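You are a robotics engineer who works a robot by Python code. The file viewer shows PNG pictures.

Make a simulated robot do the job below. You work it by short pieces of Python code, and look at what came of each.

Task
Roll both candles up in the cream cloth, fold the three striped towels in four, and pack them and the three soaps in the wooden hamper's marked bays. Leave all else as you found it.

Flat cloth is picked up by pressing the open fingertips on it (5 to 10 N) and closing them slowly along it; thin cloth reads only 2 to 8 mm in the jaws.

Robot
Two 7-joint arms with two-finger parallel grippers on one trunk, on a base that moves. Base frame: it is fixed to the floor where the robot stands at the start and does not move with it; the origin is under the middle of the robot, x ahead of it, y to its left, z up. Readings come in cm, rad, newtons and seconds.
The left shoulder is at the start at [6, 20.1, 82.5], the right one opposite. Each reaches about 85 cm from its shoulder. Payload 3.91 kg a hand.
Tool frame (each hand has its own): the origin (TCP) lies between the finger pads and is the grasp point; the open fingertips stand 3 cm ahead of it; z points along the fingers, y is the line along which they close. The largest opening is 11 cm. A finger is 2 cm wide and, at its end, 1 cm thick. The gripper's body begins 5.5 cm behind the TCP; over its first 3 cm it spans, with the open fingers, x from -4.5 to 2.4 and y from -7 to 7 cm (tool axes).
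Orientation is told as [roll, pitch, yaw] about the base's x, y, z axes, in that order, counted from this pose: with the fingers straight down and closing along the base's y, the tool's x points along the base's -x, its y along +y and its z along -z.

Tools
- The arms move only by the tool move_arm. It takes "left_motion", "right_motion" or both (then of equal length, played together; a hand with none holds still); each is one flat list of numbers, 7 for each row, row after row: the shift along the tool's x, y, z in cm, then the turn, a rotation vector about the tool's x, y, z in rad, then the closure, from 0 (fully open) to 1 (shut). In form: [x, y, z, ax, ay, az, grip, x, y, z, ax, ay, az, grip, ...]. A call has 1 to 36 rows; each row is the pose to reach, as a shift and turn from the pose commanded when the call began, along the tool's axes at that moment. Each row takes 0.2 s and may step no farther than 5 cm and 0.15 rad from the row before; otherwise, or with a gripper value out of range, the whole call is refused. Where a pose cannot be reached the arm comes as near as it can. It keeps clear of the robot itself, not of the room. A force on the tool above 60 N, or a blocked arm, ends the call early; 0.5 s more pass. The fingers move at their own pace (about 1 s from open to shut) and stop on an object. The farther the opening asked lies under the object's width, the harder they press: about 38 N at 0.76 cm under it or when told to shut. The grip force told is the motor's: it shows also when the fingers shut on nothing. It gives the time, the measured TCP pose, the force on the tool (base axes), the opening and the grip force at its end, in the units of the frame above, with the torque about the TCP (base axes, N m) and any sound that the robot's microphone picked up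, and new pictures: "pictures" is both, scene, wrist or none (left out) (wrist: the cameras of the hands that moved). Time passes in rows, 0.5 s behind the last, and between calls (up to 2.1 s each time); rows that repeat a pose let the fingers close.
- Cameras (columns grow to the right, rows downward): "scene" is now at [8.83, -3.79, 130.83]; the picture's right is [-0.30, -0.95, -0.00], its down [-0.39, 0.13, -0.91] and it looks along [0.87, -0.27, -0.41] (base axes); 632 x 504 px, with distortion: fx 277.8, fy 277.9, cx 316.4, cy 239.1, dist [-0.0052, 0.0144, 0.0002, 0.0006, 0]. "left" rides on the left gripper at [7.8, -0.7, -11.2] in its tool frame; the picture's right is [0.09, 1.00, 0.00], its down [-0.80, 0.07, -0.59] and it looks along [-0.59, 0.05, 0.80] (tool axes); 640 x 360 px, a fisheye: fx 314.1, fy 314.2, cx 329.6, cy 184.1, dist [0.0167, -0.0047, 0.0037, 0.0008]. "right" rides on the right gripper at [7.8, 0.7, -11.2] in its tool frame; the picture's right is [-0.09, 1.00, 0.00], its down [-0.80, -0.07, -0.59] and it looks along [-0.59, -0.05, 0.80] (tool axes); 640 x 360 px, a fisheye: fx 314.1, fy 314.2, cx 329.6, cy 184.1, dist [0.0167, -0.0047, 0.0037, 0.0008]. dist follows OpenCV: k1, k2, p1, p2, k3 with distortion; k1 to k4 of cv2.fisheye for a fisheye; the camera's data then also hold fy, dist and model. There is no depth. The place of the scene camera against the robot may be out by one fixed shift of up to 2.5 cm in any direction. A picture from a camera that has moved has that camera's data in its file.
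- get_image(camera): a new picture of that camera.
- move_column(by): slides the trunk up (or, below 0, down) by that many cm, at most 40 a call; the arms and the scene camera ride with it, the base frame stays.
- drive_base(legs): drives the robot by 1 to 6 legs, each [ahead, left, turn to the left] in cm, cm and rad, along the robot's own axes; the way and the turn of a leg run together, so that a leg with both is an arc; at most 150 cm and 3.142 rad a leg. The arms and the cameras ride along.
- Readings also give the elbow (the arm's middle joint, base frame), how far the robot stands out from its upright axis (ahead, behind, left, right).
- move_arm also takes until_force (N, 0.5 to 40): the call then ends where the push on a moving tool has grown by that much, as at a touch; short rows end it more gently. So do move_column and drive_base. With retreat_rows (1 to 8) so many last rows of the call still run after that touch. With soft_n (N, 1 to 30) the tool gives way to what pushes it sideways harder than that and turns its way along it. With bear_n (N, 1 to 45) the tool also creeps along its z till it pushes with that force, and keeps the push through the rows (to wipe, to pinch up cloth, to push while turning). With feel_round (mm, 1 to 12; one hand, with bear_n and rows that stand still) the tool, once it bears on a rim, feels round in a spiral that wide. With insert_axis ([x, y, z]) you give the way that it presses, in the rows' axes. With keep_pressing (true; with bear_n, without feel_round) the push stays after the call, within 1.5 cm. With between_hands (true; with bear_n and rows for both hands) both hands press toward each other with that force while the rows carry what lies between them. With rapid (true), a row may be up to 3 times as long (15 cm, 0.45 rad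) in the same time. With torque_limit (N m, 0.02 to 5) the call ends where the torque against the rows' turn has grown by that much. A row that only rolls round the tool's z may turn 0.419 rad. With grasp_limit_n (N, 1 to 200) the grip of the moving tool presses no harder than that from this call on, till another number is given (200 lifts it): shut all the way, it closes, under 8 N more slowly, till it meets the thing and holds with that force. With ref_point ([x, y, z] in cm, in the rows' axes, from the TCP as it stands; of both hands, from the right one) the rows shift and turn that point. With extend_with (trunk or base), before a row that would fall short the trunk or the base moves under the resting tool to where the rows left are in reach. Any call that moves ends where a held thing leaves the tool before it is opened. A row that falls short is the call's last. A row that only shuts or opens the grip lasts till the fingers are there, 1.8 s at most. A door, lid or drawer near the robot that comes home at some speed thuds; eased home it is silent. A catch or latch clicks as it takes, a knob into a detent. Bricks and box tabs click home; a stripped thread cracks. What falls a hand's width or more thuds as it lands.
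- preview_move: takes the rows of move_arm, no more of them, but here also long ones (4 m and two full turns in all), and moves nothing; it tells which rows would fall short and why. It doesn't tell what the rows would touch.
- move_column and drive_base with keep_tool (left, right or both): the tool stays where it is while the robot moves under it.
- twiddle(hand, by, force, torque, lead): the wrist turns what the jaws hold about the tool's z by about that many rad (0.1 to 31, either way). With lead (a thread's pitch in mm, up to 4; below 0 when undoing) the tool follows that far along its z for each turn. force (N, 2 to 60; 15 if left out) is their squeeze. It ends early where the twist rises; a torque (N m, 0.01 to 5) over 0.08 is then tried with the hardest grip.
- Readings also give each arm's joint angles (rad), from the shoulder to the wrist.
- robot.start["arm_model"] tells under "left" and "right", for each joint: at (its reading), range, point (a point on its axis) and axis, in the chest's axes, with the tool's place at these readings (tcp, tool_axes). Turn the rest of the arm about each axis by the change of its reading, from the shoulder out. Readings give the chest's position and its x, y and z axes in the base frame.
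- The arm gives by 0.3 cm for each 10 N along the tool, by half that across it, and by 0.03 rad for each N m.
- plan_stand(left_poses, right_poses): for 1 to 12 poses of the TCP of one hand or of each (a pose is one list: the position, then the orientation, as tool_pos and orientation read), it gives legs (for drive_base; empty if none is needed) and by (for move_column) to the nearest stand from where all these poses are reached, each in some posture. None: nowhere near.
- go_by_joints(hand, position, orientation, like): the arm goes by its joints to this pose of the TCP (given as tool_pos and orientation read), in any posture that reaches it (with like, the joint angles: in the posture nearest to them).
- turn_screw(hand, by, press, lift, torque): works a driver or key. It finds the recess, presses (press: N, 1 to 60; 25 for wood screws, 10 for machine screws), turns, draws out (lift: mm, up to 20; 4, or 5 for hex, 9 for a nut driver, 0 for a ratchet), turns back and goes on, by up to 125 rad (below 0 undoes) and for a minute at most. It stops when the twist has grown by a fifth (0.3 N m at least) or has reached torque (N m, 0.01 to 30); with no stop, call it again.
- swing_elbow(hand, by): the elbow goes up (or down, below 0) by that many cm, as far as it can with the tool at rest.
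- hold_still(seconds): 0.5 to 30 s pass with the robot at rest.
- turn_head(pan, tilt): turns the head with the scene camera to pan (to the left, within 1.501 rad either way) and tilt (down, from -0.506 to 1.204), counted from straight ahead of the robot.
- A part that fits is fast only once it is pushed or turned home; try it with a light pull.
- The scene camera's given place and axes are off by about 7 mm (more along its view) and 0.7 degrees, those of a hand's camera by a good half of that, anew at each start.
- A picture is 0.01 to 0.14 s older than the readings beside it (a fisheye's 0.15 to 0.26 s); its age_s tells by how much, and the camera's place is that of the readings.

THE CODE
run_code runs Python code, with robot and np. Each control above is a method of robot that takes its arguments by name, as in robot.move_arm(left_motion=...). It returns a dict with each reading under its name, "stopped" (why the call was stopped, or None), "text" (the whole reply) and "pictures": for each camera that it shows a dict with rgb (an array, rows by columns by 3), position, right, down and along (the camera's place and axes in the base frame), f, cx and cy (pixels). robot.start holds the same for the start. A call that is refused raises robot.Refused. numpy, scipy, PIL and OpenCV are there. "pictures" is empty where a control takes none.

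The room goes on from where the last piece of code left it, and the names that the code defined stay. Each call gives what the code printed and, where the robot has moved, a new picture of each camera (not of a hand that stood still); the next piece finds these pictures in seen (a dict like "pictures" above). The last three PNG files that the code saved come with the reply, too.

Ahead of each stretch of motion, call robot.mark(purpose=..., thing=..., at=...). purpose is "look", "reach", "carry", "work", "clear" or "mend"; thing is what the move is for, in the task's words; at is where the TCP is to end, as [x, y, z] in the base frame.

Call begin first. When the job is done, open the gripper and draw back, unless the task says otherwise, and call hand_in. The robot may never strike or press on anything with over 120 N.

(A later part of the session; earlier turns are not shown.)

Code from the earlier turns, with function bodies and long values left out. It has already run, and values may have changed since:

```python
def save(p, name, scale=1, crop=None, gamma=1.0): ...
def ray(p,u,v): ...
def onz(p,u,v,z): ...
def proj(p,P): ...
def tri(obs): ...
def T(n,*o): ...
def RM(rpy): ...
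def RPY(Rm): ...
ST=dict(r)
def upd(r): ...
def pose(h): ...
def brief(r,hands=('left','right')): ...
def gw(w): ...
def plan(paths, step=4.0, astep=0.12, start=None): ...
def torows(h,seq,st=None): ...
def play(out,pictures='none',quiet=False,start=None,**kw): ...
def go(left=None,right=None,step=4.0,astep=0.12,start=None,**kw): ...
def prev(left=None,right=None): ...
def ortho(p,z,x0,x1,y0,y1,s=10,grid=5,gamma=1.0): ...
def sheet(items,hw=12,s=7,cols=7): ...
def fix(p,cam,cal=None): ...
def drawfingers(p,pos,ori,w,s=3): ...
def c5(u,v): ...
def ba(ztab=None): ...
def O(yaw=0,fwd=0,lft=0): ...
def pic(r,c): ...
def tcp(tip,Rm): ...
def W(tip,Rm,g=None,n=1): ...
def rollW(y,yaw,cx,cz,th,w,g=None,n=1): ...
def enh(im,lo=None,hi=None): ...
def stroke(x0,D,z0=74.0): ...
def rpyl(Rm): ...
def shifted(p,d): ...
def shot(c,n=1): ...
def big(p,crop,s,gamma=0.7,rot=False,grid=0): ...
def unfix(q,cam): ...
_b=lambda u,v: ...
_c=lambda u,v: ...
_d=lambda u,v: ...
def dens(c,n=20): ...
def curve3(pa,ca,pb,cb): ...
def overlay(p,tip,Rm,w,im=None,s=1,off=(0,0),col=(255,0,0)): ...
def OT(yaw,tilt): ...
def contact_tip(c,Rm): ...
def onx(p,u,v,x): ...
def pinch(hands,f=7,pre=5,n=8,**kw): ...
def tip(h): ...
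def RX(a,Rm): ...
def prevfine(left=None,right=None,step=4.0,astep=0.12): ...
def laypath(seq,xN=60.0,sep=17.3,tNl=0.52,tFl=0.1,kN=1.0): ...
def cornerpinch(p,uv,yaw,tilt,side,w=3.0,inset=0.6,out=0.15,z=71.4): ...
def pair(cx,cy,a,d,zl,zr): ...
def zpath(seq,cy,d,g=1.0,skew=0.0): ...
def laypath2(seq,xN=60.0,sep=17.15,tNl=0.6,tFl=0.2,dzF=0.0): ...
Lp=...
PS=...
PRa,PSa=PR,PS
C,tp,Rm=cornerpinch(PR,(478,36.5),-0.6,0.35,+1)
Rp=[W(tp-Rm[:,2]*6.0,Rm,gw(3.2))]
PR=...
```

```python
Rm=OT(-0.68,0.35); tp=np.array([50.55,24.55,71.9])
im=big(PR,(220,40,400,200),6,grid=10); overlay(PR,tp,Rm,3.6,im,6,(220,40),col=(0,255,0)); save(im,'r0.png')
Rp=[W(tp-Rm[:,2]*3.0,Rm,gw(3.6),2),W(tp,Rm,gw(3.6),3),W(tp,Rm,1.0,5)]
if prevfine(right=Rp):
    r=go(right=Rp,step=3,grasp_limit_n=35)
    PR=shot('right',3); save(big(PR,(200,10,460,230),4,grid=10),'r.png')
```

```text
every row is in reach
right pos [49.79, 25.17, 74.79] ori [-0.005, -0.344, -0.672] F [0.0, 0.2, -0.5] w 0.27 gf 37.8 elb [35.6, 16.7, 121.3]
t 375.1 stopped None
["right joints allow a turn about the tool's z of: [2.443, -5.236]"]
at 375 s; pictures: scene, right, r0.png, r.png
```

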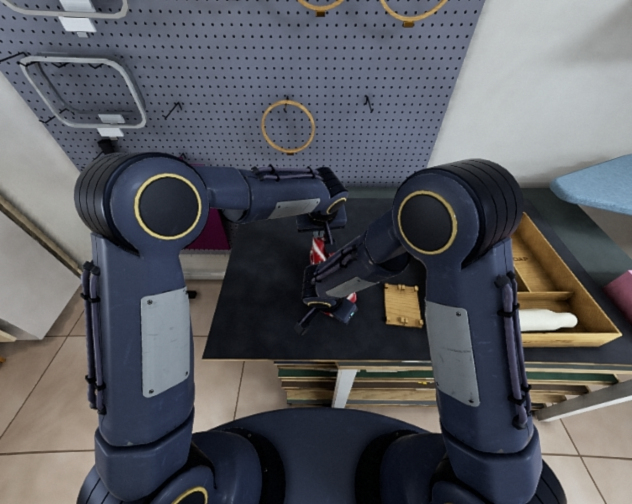

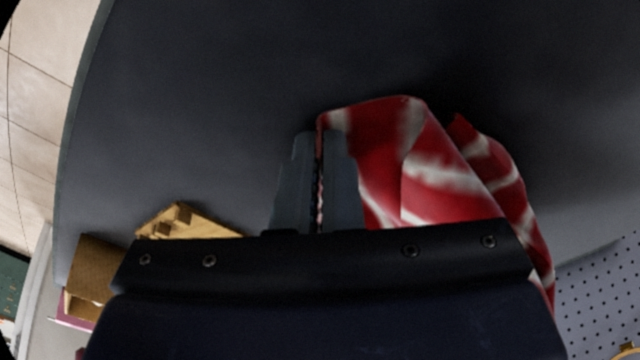

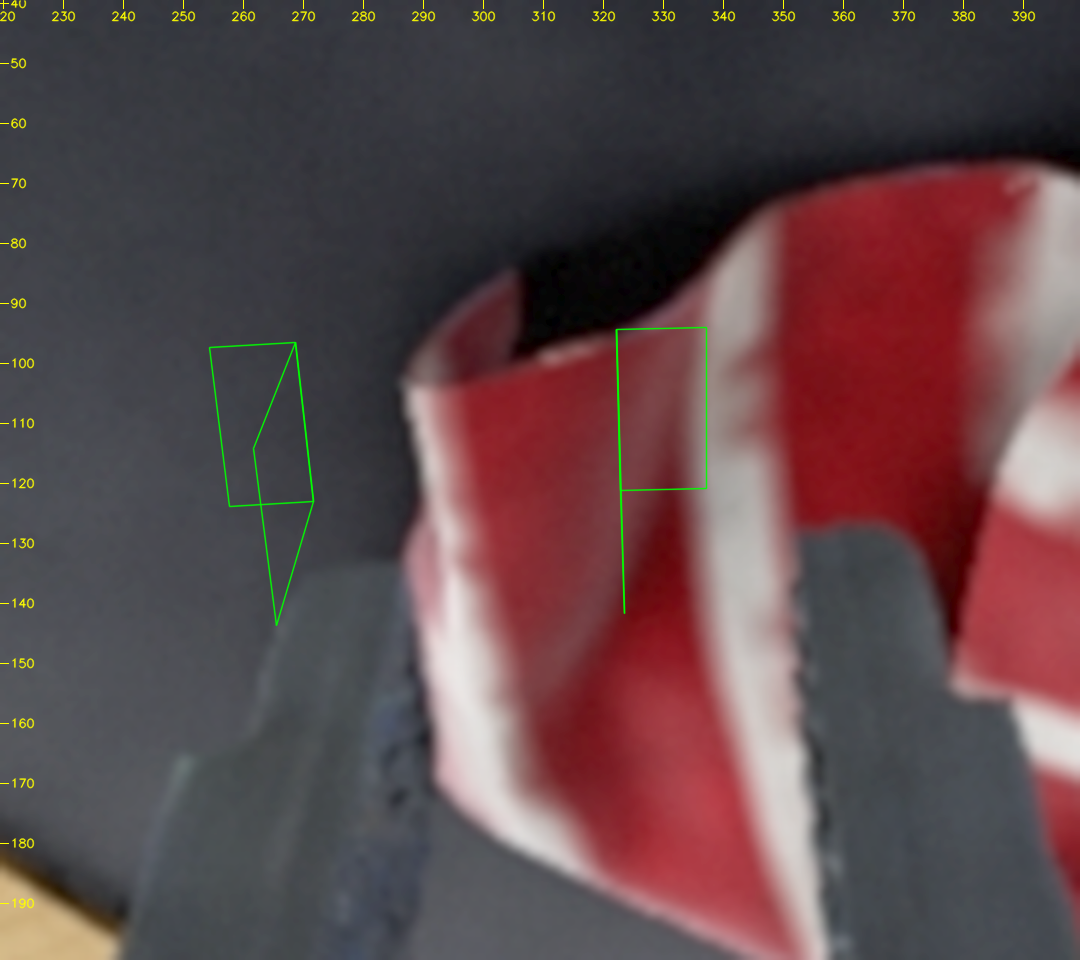

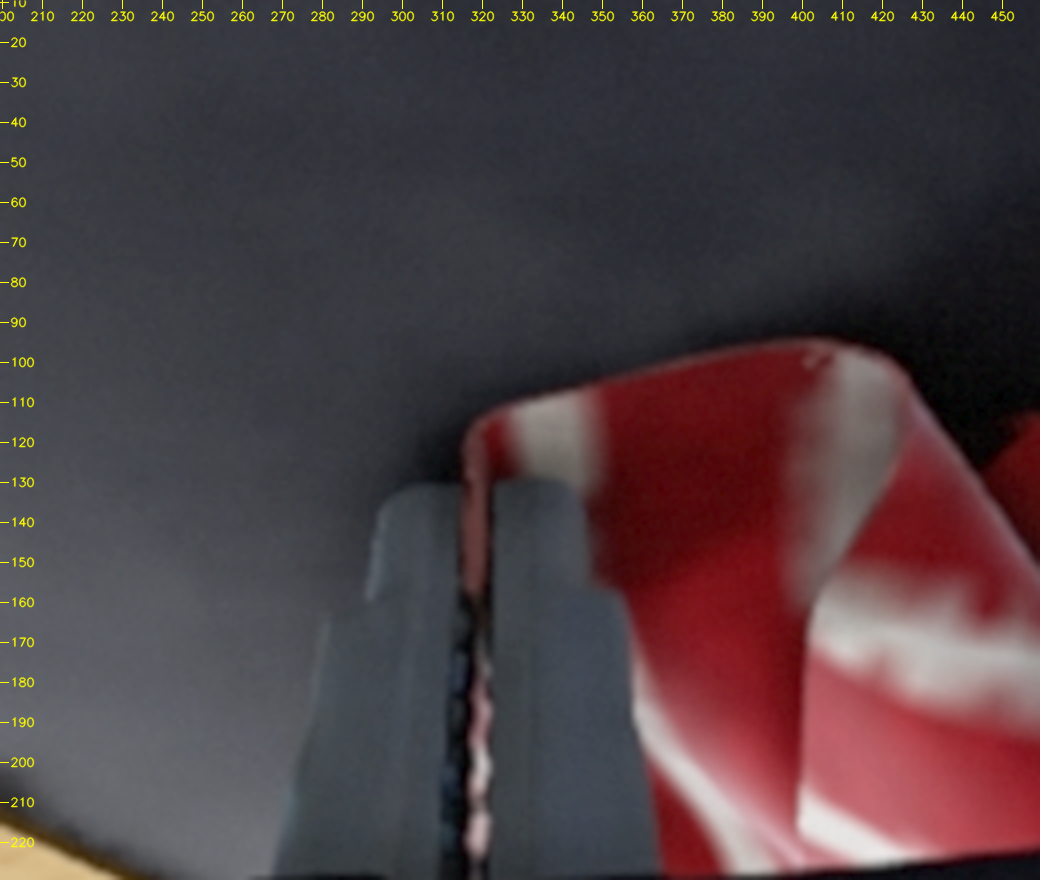

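```python
Lp=[W([68,31.5,87],OT(0.15,0.38),1.0,3),W([71.5,36,91],OT(0.15,0.35),1.0,5)]
Rp=[W([49.5,25,78],OT(-0.65,0.35),1.0,3),W([47.5,27.5,91],OT(-0.5,0.35),1.0,5)]
if prevfine(Lp,Rp,step=3):
    robot.mark(purpose="work",thing="red towel (open out)",at=list(Rp[-1][0]))
    r=go(Lp,Rp,step=3)
    PS=shot('scene',4); PL=shot('left',3); PR=shot('right',3)
    save(big(PR,(250,0,640,230),3.5,grid=20),'r.png'); save(big(PL,(150,0,500,230),3.5,grid=20,gamma=0.6),'l.png'); save(big(PS,(240,180,400,340),6,grid=10,gamma=0.6),'s.png')
```

```text
every row is in reach
left pos [70.47, 35.83, 93.92] ori [0.005, -0.346, 0.152] F [-2.9, -1.0, 0.2] w 0.27 gf 37.4 elb [37.3, 50.1, 120.8]
right pos [46.48, 27.94, 93.83] ori [0.009, -0.354, -0.503] F [2.6, 1.0, -0.7] w 0.27 gf 38.1 elb [25.5, 7.5, 127.5]
t 377.7 stopped None
["left joints allow a turn about the tool's z of: [4.014, -2.618]", "right joints allow a turn about the tool's z of: [1.396, -5.061]"]
at 378 s; pictures: scene, right, left, r.png, l.png, s.png
```

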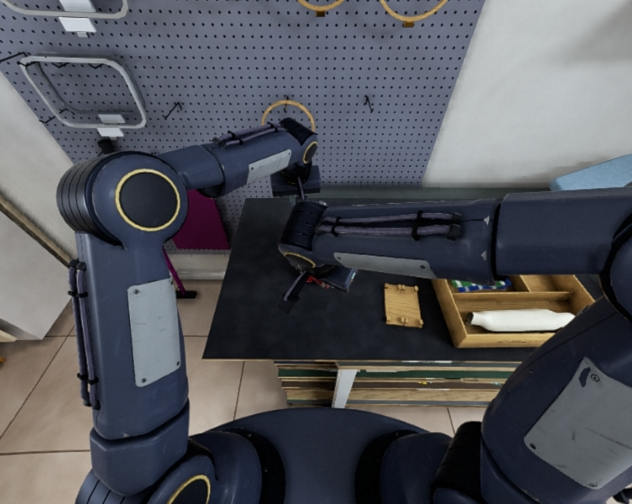

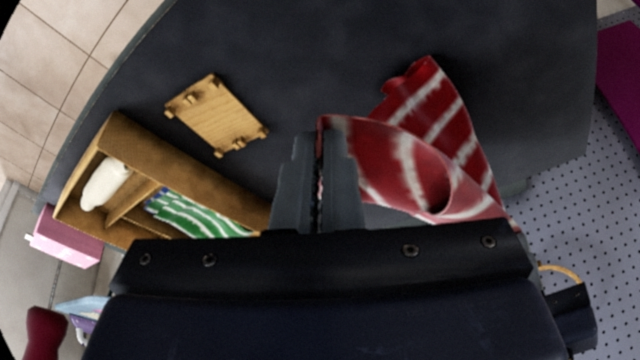

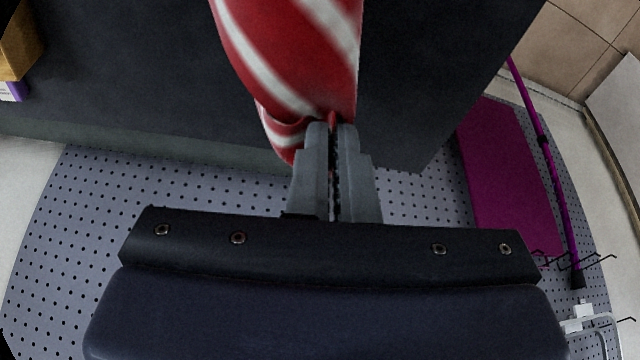

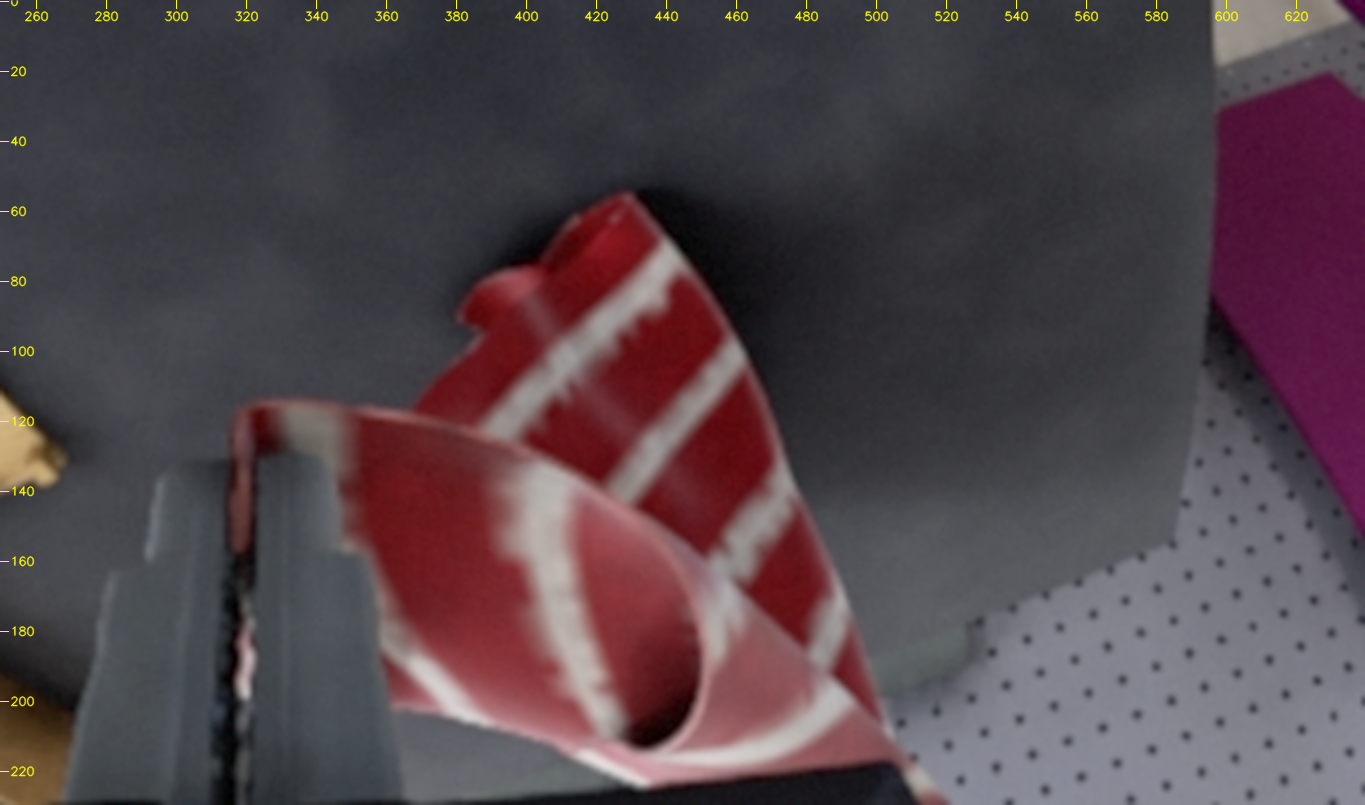

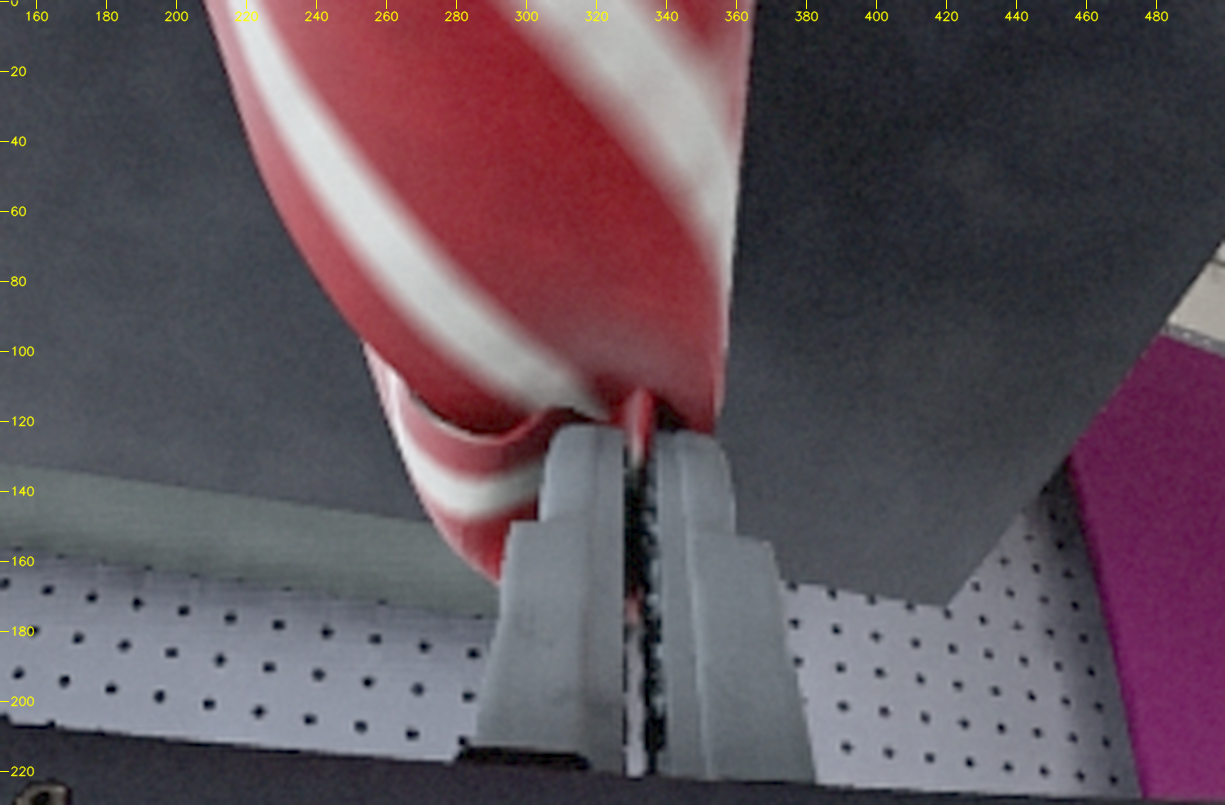

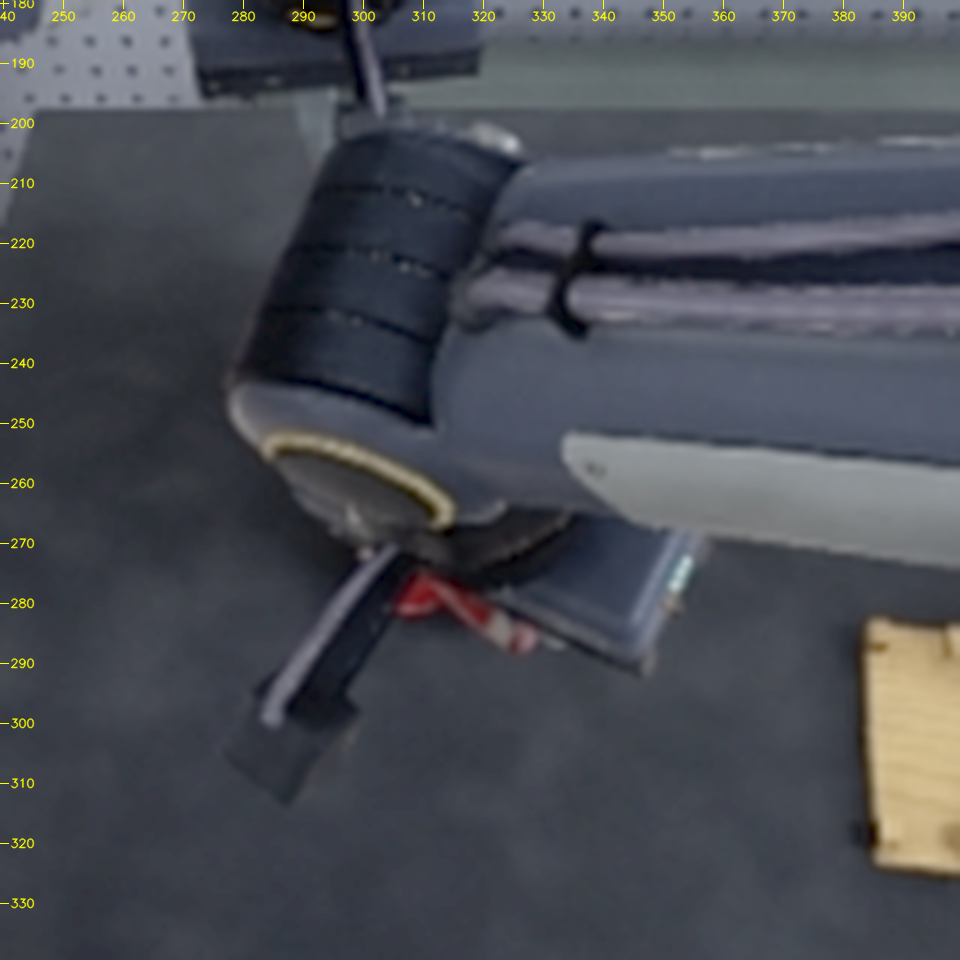

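```python
Lp=[W([69,36,83.5],OT(0.15,0.35),1.0,4),W([69,36.2,83.3],OT(0.15,0.35),gw(3.2),4),W([70,42,89],OT(-0.2,0.4),gw(3.2),3),W([68,52,92],OT(-0.9,0.6),gw(3.2),6)]
Rp=[W([49,28,95],OT(-0.5,0.37),1.0,4),W([49.3,28,95.5],OT(-0.5,0.37),1.0,4),W([50,28,101],OT(-0.5,0.45),1.0,3),W([58,29,116],OT(-0.3,0.7),1.0,6)]
if prevfine(Lp,Rp,step=3.5):
    robot.mark(purpose="work",thing="red towel (hang by a corner)",at=list(Rp[-1][0]))
    r=go(Lp,Rp,step=3.5)
    upd(robot.hold_still(seconds=1.0)) if False else None
    PS=shot('scene',6); PL=shot('left',3); PR=shot('right',3)
    save(big(PR,(200,0,500,200),3.5,grid=20),'r.png'); save(big(PL,(0,0,400,260),3,grid=20,gamma=0.6),'l.png'); save(big(PS,(240,110,400,320),5,grid=10,gamma=0.6),'s.png')
```

```text
every row is in reach
left pos [67.01, 53.39, 94.44] ori [0.002, -0.602, -0.899] F [-0.6, -0.5, 0.4] w 3.24 gf 0.1 elb [29.9, 68.9, 118.7]
right pos [56.18, 29.71, 118.23] ori [-0.004, -0.7, -0.3] F [0.0, 0.0, -0.9] w 0.27 gf 37.6 elb [25.1, 9.1, 127.7]
t 383.4 stopped None
["left joints allow a turn about the tool's z of: [2.618, -4.363]", "right joints allow a turn about the tool's z of: [1.92, -4.189]"]
at 384 s; pictures: scene, right, left, r.png, l.png, s.png
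```

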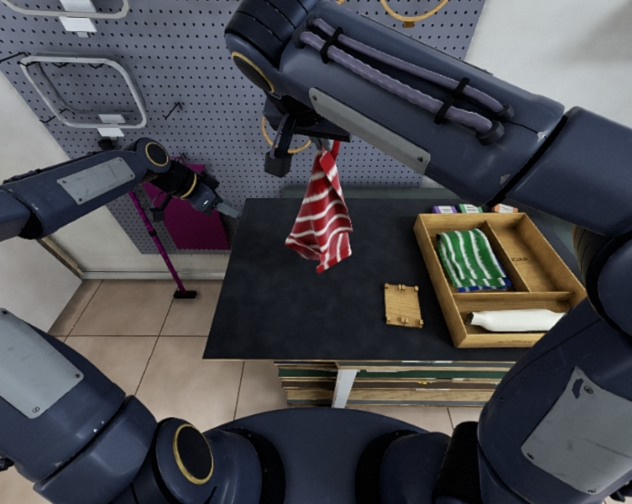

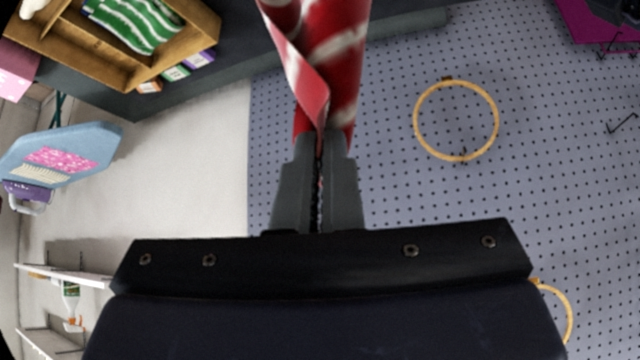

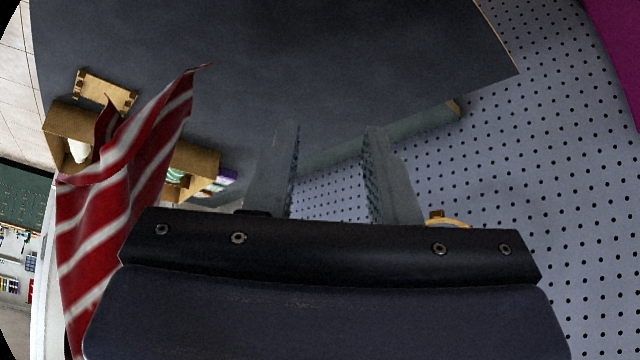

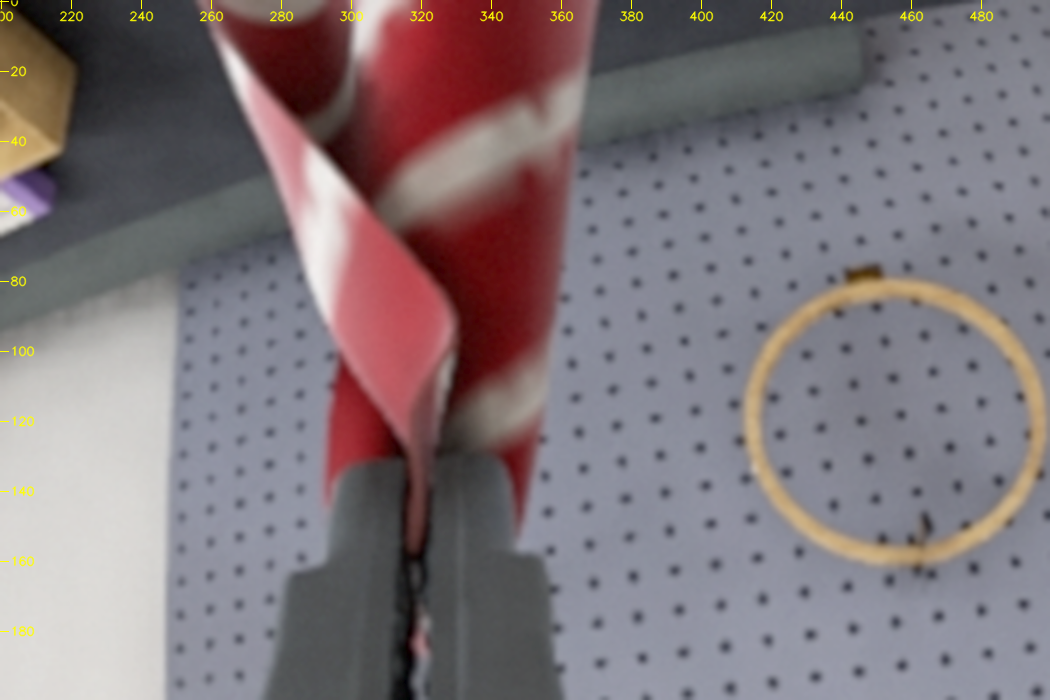

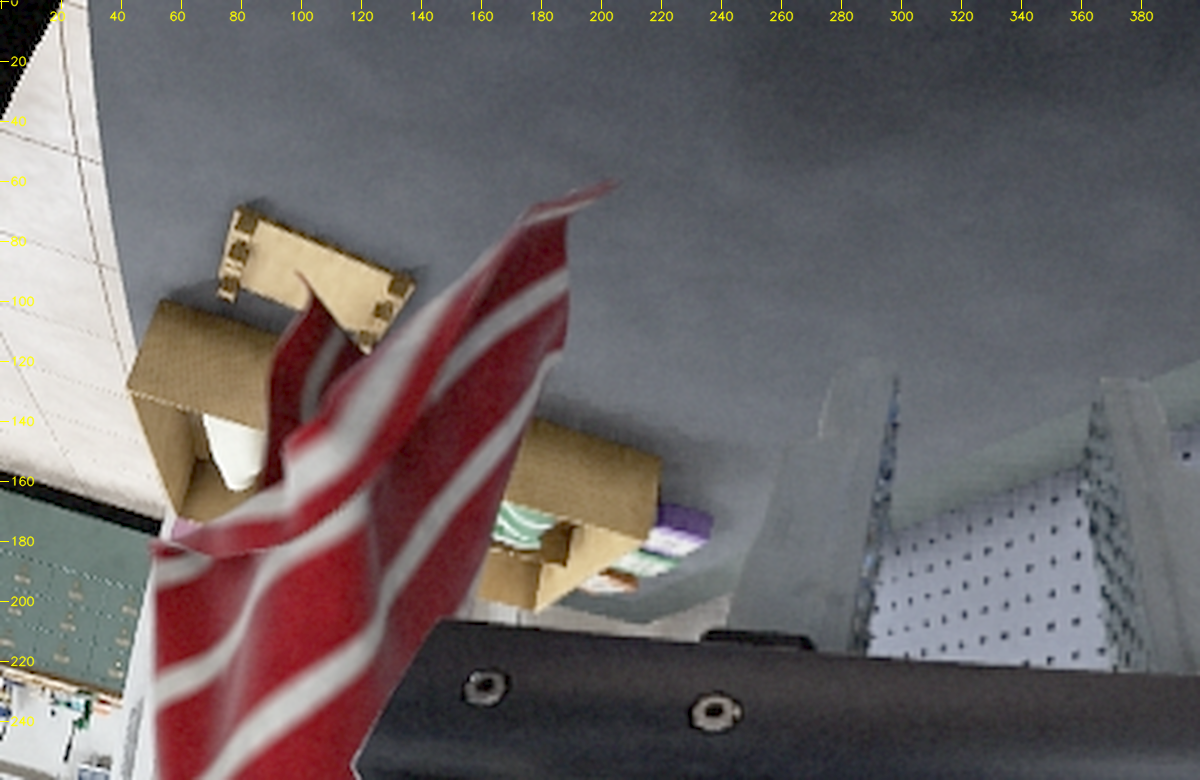

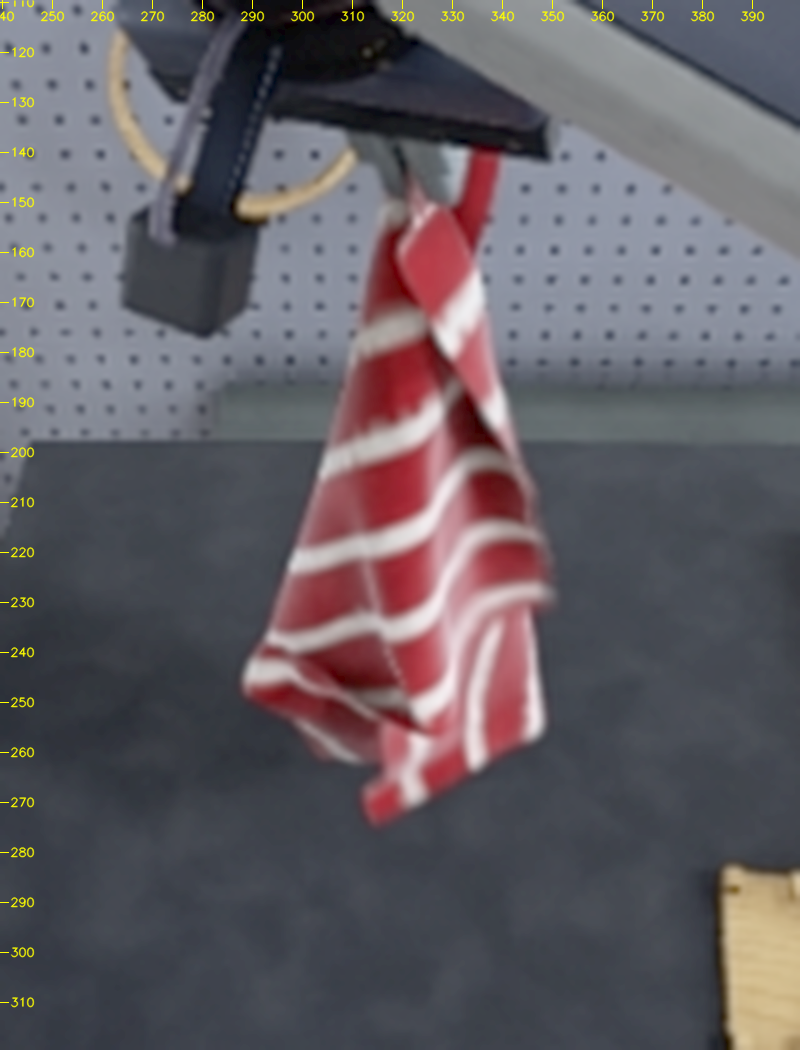

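```python
PS=shot('scene',8); PL=shot('left',4); PR=shot('right',3)
save(big(PL,(20,30,260,300),4,grid=20,gamma=0.6),'l.png'); save(big(PS,(270,130,380,290),7,grid=10,gamma=0.6),'s.png')
for uv in[(350,231),(313,274),(289,245),(325,255)]: print(uv,onx(PS,*uv,55),onx(PS,*uv,60),onx(PS,*uv,65))
```

```text
(350, 231) [55.   23.63 98.11] [60.   22.8  92.91] [65.   21.97 87.71]
(313, 274) [55.   31.36 82.57] [60.   31.51 75.42] [65.   31.65 68.27]
(289, 245) [55.   36.57 93.47] [60.   37.36 87.69] [65.   38.16 81.9 ]
(325, 255) [55.   28.58 90.13] [60.   28.38 83.93] [65.   28.17 77.72]
at 386 s; pictures: l.png, s.png
```

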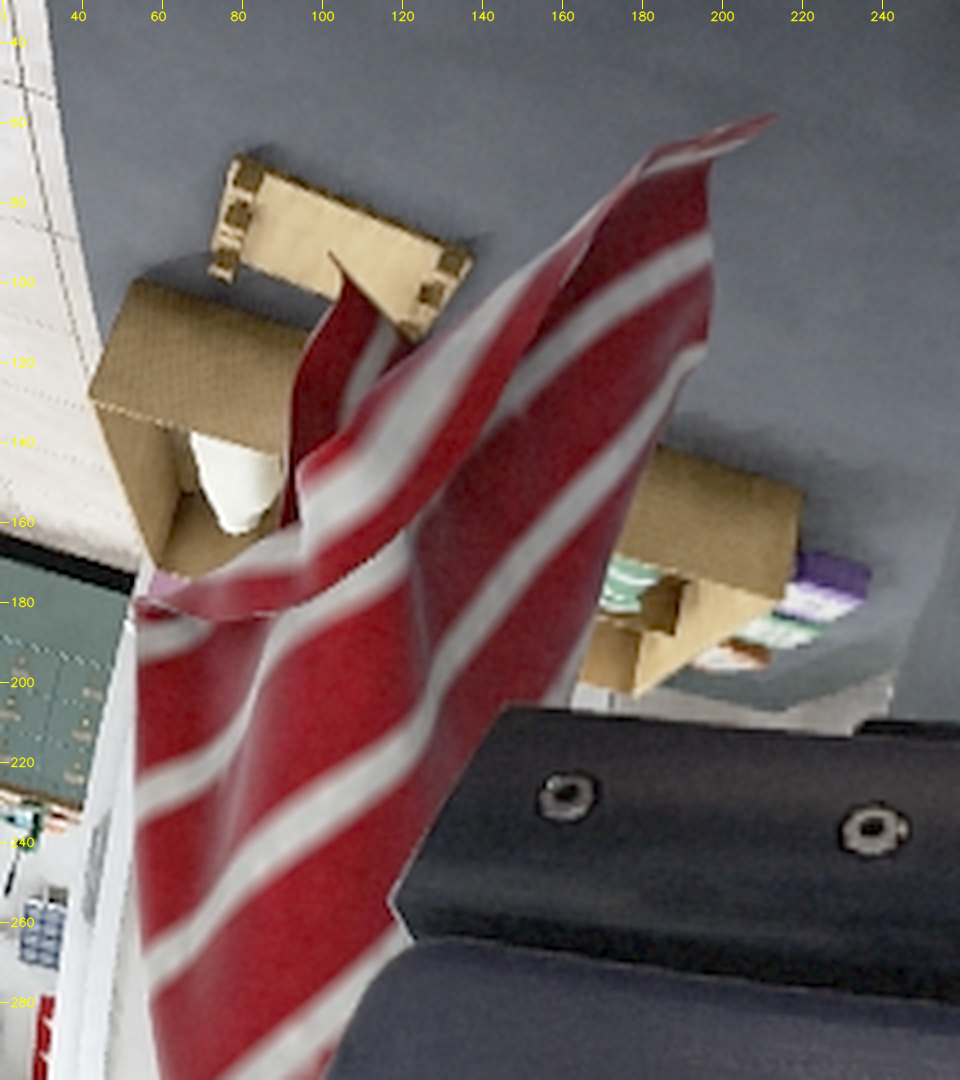

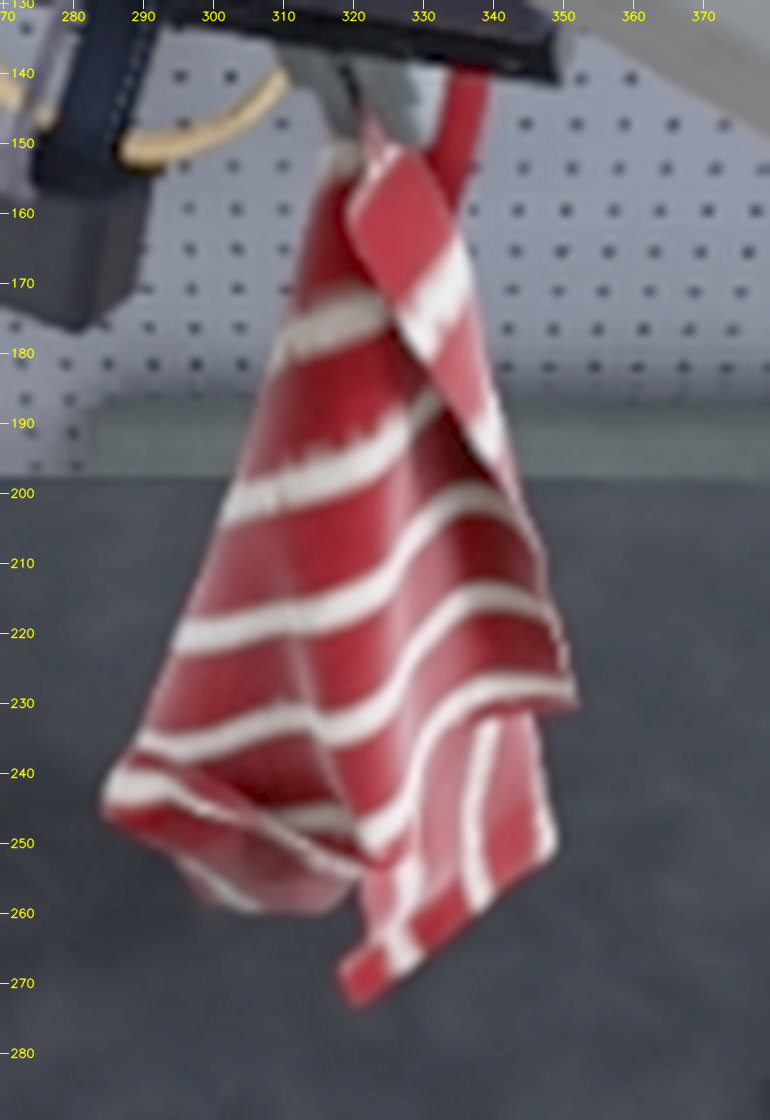

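```python
T("B'",(PS,321,273),(PL,102,93))
T('ridge',(PS,322,253),(PL,53,179))
T('leftfold',(PS,284,244),(PL,94,150))
T('B',(PS,300,259),(PL,213,59)); T('B',(PS,316,260),(PL,213,59))
print(tip('right'),ST['chest position'],ST['trunk travel left (down, up)'])
```

```text
B' [55.2  29.39 82.71] [0.03, 0.03]
ridge [53.08 29.34 93.06] [0.07, 0.07]
leftfold [56.89 37.98 91.65] [0.02, 0.02]
B [64.94 35.18 76.7 ] [0.57, 0.57]
B [66.44 30.74 73.56] [0.04, 0.04]
[ 58.02  29.13 115.94] [9.36, 29.42, 95.31] [-39.7, 19.3]
at 386 s; pictures: none, as the robot has not moved
```

```python
Rp=[W([55,43.5,116],OT(-0.9,0.65),1.0,6),W([57,41.5,110],OT(-0.9,0.62),1.0,3),W([61.5,35.5,101],OT(-0.9,0.55),1.0,4),W([65.5,30,92],OT(-0.9,0.45),1.0,4),W([67.5,19.5,84],OT(-0.6,0.35),1.0,5),W([68,8.5,78.5],OT(-0.15,0.3),1.0,5)]
Lp=[W([66,58,91],OT(-0.6,0.5),gw(3.0),6),W([65,58,91],OT(-0.5,0.5),gw(3.0),3),W([63,57,90],OT(-0.35,0.45),gw(3.0),4),W([60,55,89],OT(-0.15,0.4),gw(3.0),4),W([57,48,87],OT(0.1,0.4),gw(3.0),5),W([55,38,85],OT(0.3,0.4),gw(3.0),5)]
if prevfine(Lp,Rp,step=3.5):
    robot.mark(purpose="work",thing="red towel (lay the next corner flat)",at=list(Rp[-1][0]))
    r=go(Lp,Rp,step=3.5)
    PS=shot('scene',4); PL=shot('left',4); PR=shot('right',3)
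    save(big(PL,(100,0,500,230),3,grid=20,gamma=0.6),'l.png'); save(ortho(PL,71.4,45,85,0,55,s=18,gamma=0.6),'o.png')
```

```text
right hand would fall short: row 5, 6, 7, 8 (row 5: joint 6 at its end (1 is at the shoulder); short by 0.6 cm and 0.017 rad; another posture of the arm reaches the last pose; with extend_with the robot looks for a place from which the rows are in reach)
at 389 s; pictures: scene
```

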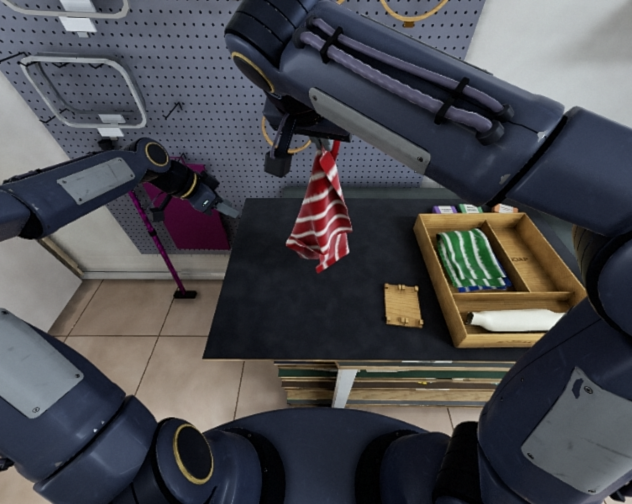

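```python
for y1,z1,yw,tl in[(42.5,114.5,-0.8,0.62),(42,114,-0.72,0.62),(41,114,-0.65,0.65)]:
    Rp=[W([54,y1,z1],OT(yw,tl),1.0,6),W([56.5,y1-2,109],OT(yw-0.05,0.6),1.0,3),W([61.5,y1-7.5,100.5],OT(-0.85,0.55),1.0,4),W([65.5,y1-12.8,92],OT(-0.85,0.45),1.0,4),W([67.5,y1-23,84],OT(-0.6,0.35),1.0,5),W([68,y1-34,78.5],OT(-0.15,0.3),1.0,5)]
    if prevfine(Lp,Rp,step=3.5):
        print(y1,z1,yw,tl)
        robot.mark(purpose="work",thing="red towel (lay the next corner flat)",at=list(Rp[-1][0]))
        r=go(Lp,Rp,step=3.5)
        PS=shot('scene',4); PL=shot('left',4); PR=shot('right',3)
        save(big(PL,(100,0,500,230),3,grid=20,gamma=0.6),'l.png'); save(ortho(PL,71.4,45,85,0,55,s=18,gamma=0.6),'o.png')
        break
```

```text
every row is in reach
42.5 114.5 -0.8 0.62
left pos [53.79, 37.69, 87.71] ori [0.0, -0.4, 0.293] F [-0.3, -0.4, 0.2] w 2.94 gf 0.1 elb [30.2, 55.1, 125.1]
right pos [67.13, 8.62, 81.3] ori [0.0, -0.3, -0.148] F [0.0, 0.1, -0.4] w 0.27 gf 38.0 elb [37.1, 9.6, 121.1]
t 396.4 stopped None
["left joints allow a turn about the tool's z of: [4.712, -1.571]", "right joints allow a turn about the tool's z of: [3.491, -3.84]"]
at 396 s; pictures: scene, right, left, l.png, o.png
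```

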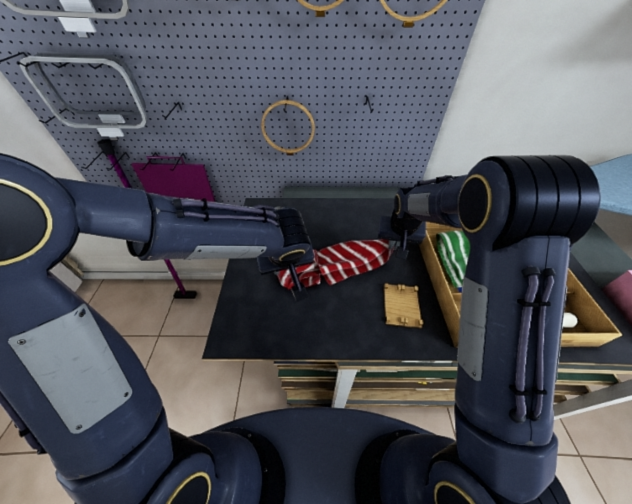

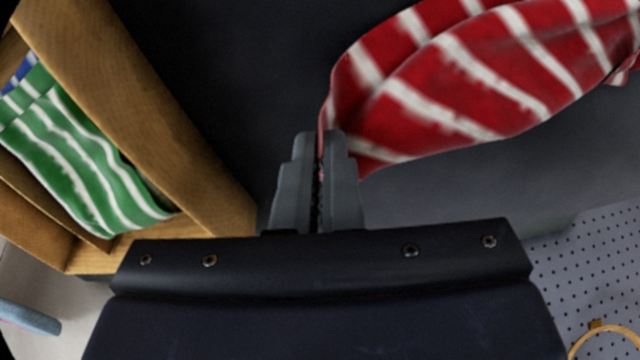

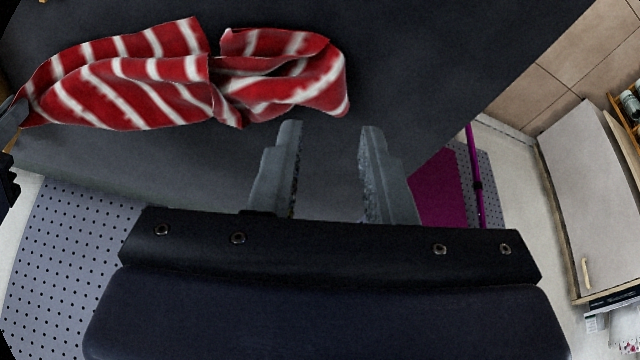

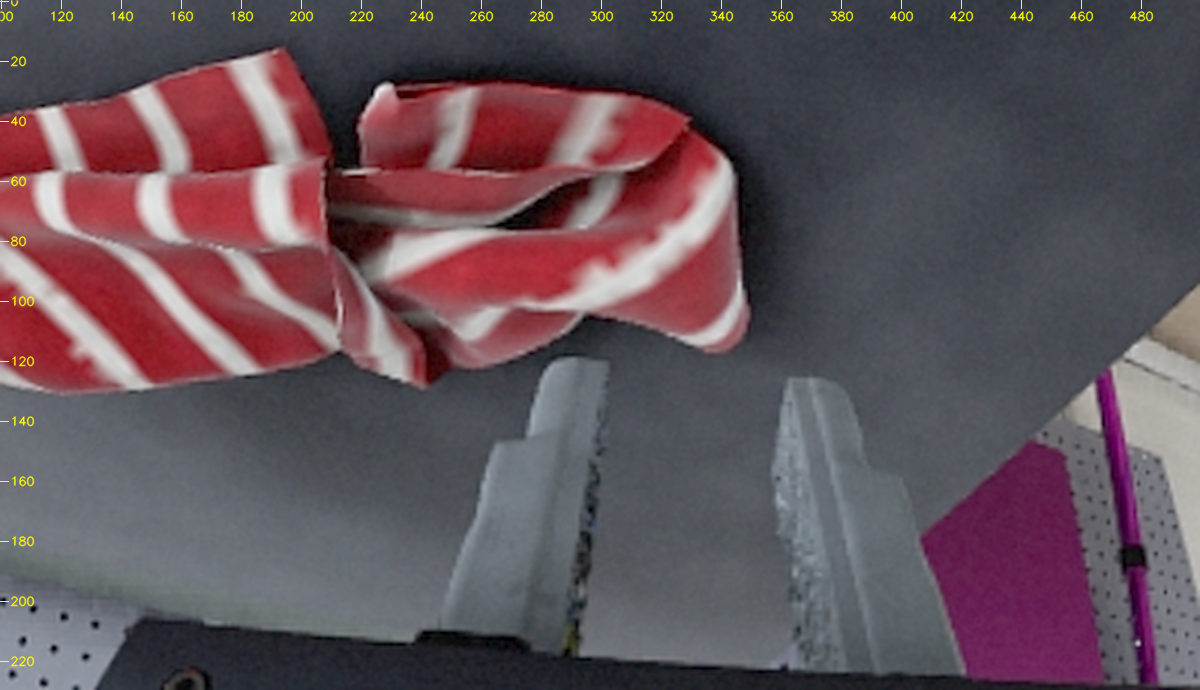

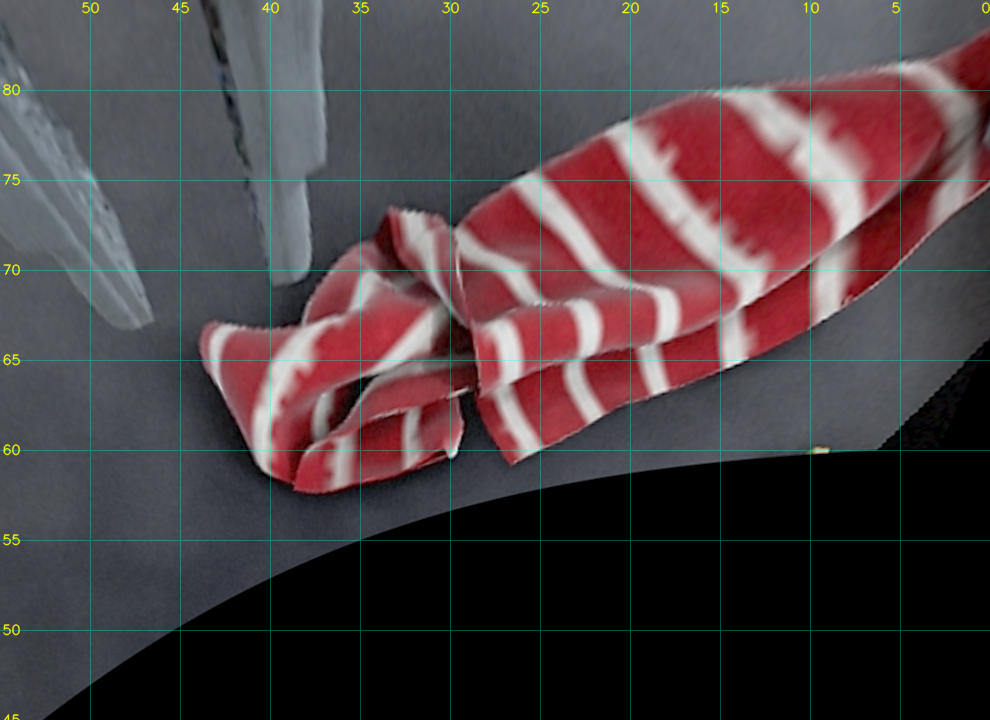

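```python
PL0=PL
C,tp,Rm=cornerpinch(PL,(194,15.5),0.4,0.38,-1,inset=0.5); print(C,tp)
Lp=[W(tp-Rm[:,2]*4.5,Rm,gw(3.0))]
if prevfine(left=Lp+[W(tp,Rm)]):
    robot.mark(purpose="reach",thing="red towel's second corner",at=list(tcp(tp,Rm)))
    r=go(left=Lp,step=3.5)
    PL=shot('left',3)
    im=big(PL,(220,20,460,220),4,grid=10,gamma=0.55); overlay(PL,tp,Rm,3.0,im,4,(220,20),col=(0,255,0)); save(im,'l.png')
```

```text
[59.16 26.6  71.4 ] [61.   25.92 71.82]
every row is in reach
left pos [58.57, 24.81, 78.77] ori [-0.002, -0.386, 0.401] F [-0.9, -0.3, 0.0] w 2.94 gf 0.1 elb [39.7, 43.1, 117.6]
t 398.6 stopped None
["left joints allow a turn about the tool's z of: [4.887, -2.443]"]
at 399 s; pictures: scene, left, l.png
```

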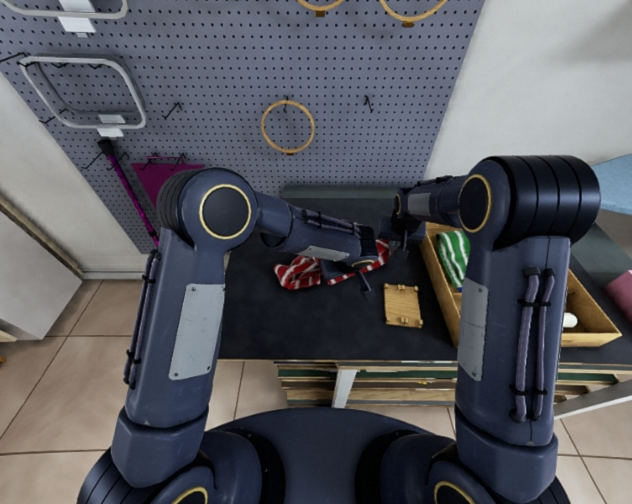

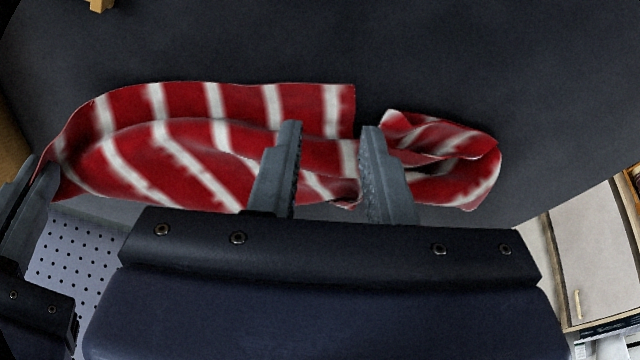

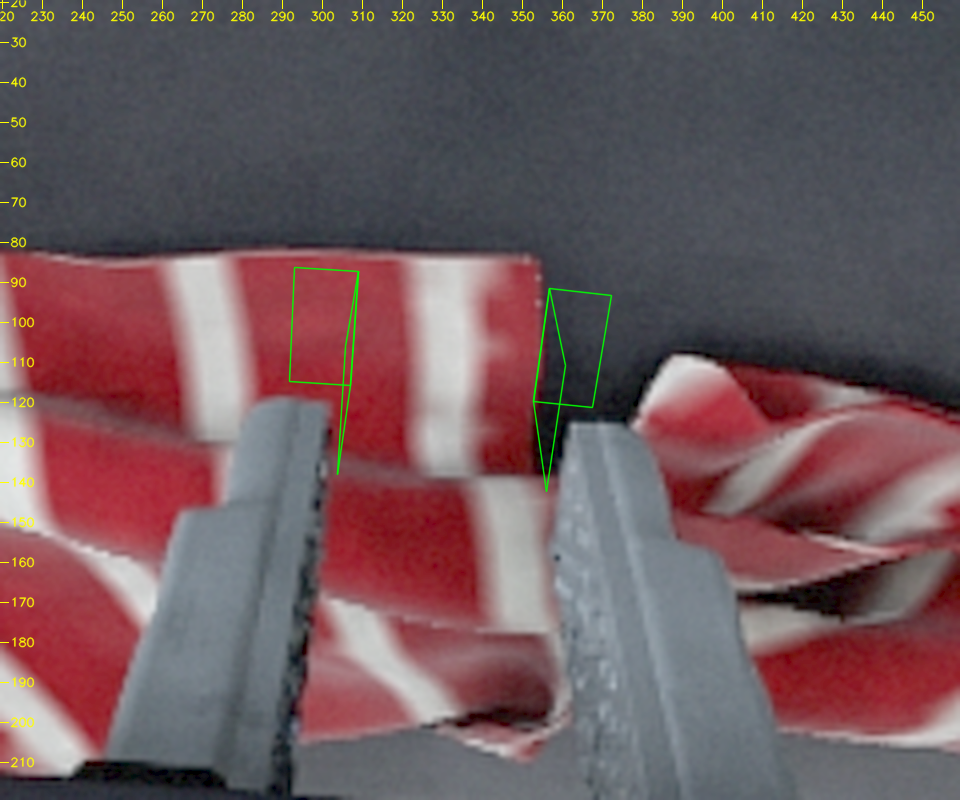

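```python
T('A',(PL0,194,15.5),(PL,354.5,84))
P1=tri([(PL0,208,52),(PL,357,139)]); print(P1)
C,tp,Rm=cornerpinch(PL,(354.5,84),0.42,0.38,-1,inset=0.45,z=71.45); print(C,tp)
q=Rm.T@(np.array(P1[0])-tp); print('pleat in tool frame',q)
if q[0]<-1.3:
    r=go(left=[W(tp+[0,0,1.0],Rm,gw(3.0),2),W(tp+[0,0,0.05],Rm,gw(3.0),2)],pictures='none')
    r=pinch(['left'],f=6,pre=3,n=7)
    PL=shot('left',3)
    save(big(PL,(200,40,460,230),4,grid=10,gamma=0.55),'l.png')
```

```text
A [59.23 26.57 71.27] [0.01, 0.01]
(array([62.07, 28.58, 72.69]), [0.18, 0.18])
[59.09 26.48 71.45] [60.9  25.81 71.87]
pleat in tool frame [-2.35  2.05  0.06]
left pos [59.89, 25.41, 74.71] ori [0.005, -0.375, 0.417] F [-0.4, -0.5, 0.1] w 2.94 gf 0.1 elb [41.4, 42.1, 115.2]
t 399.8 stopped None
["left joints allow a turn about the tool's z of: [4.887, -2.443]"]
left pos [60.26, 25.36, 74.49] ori [0.0, -0.377, 0.419] F [-1.4, -2.9, 5.8] w 0.3 gf 38.0 elb [41.6, 41.9, 115.0]
t 404.4 stopped None
["left joints allow a turn about the tool's z of: [4.887, -2.443]"]
at 404 s; pictures: scene, left, l.png
```

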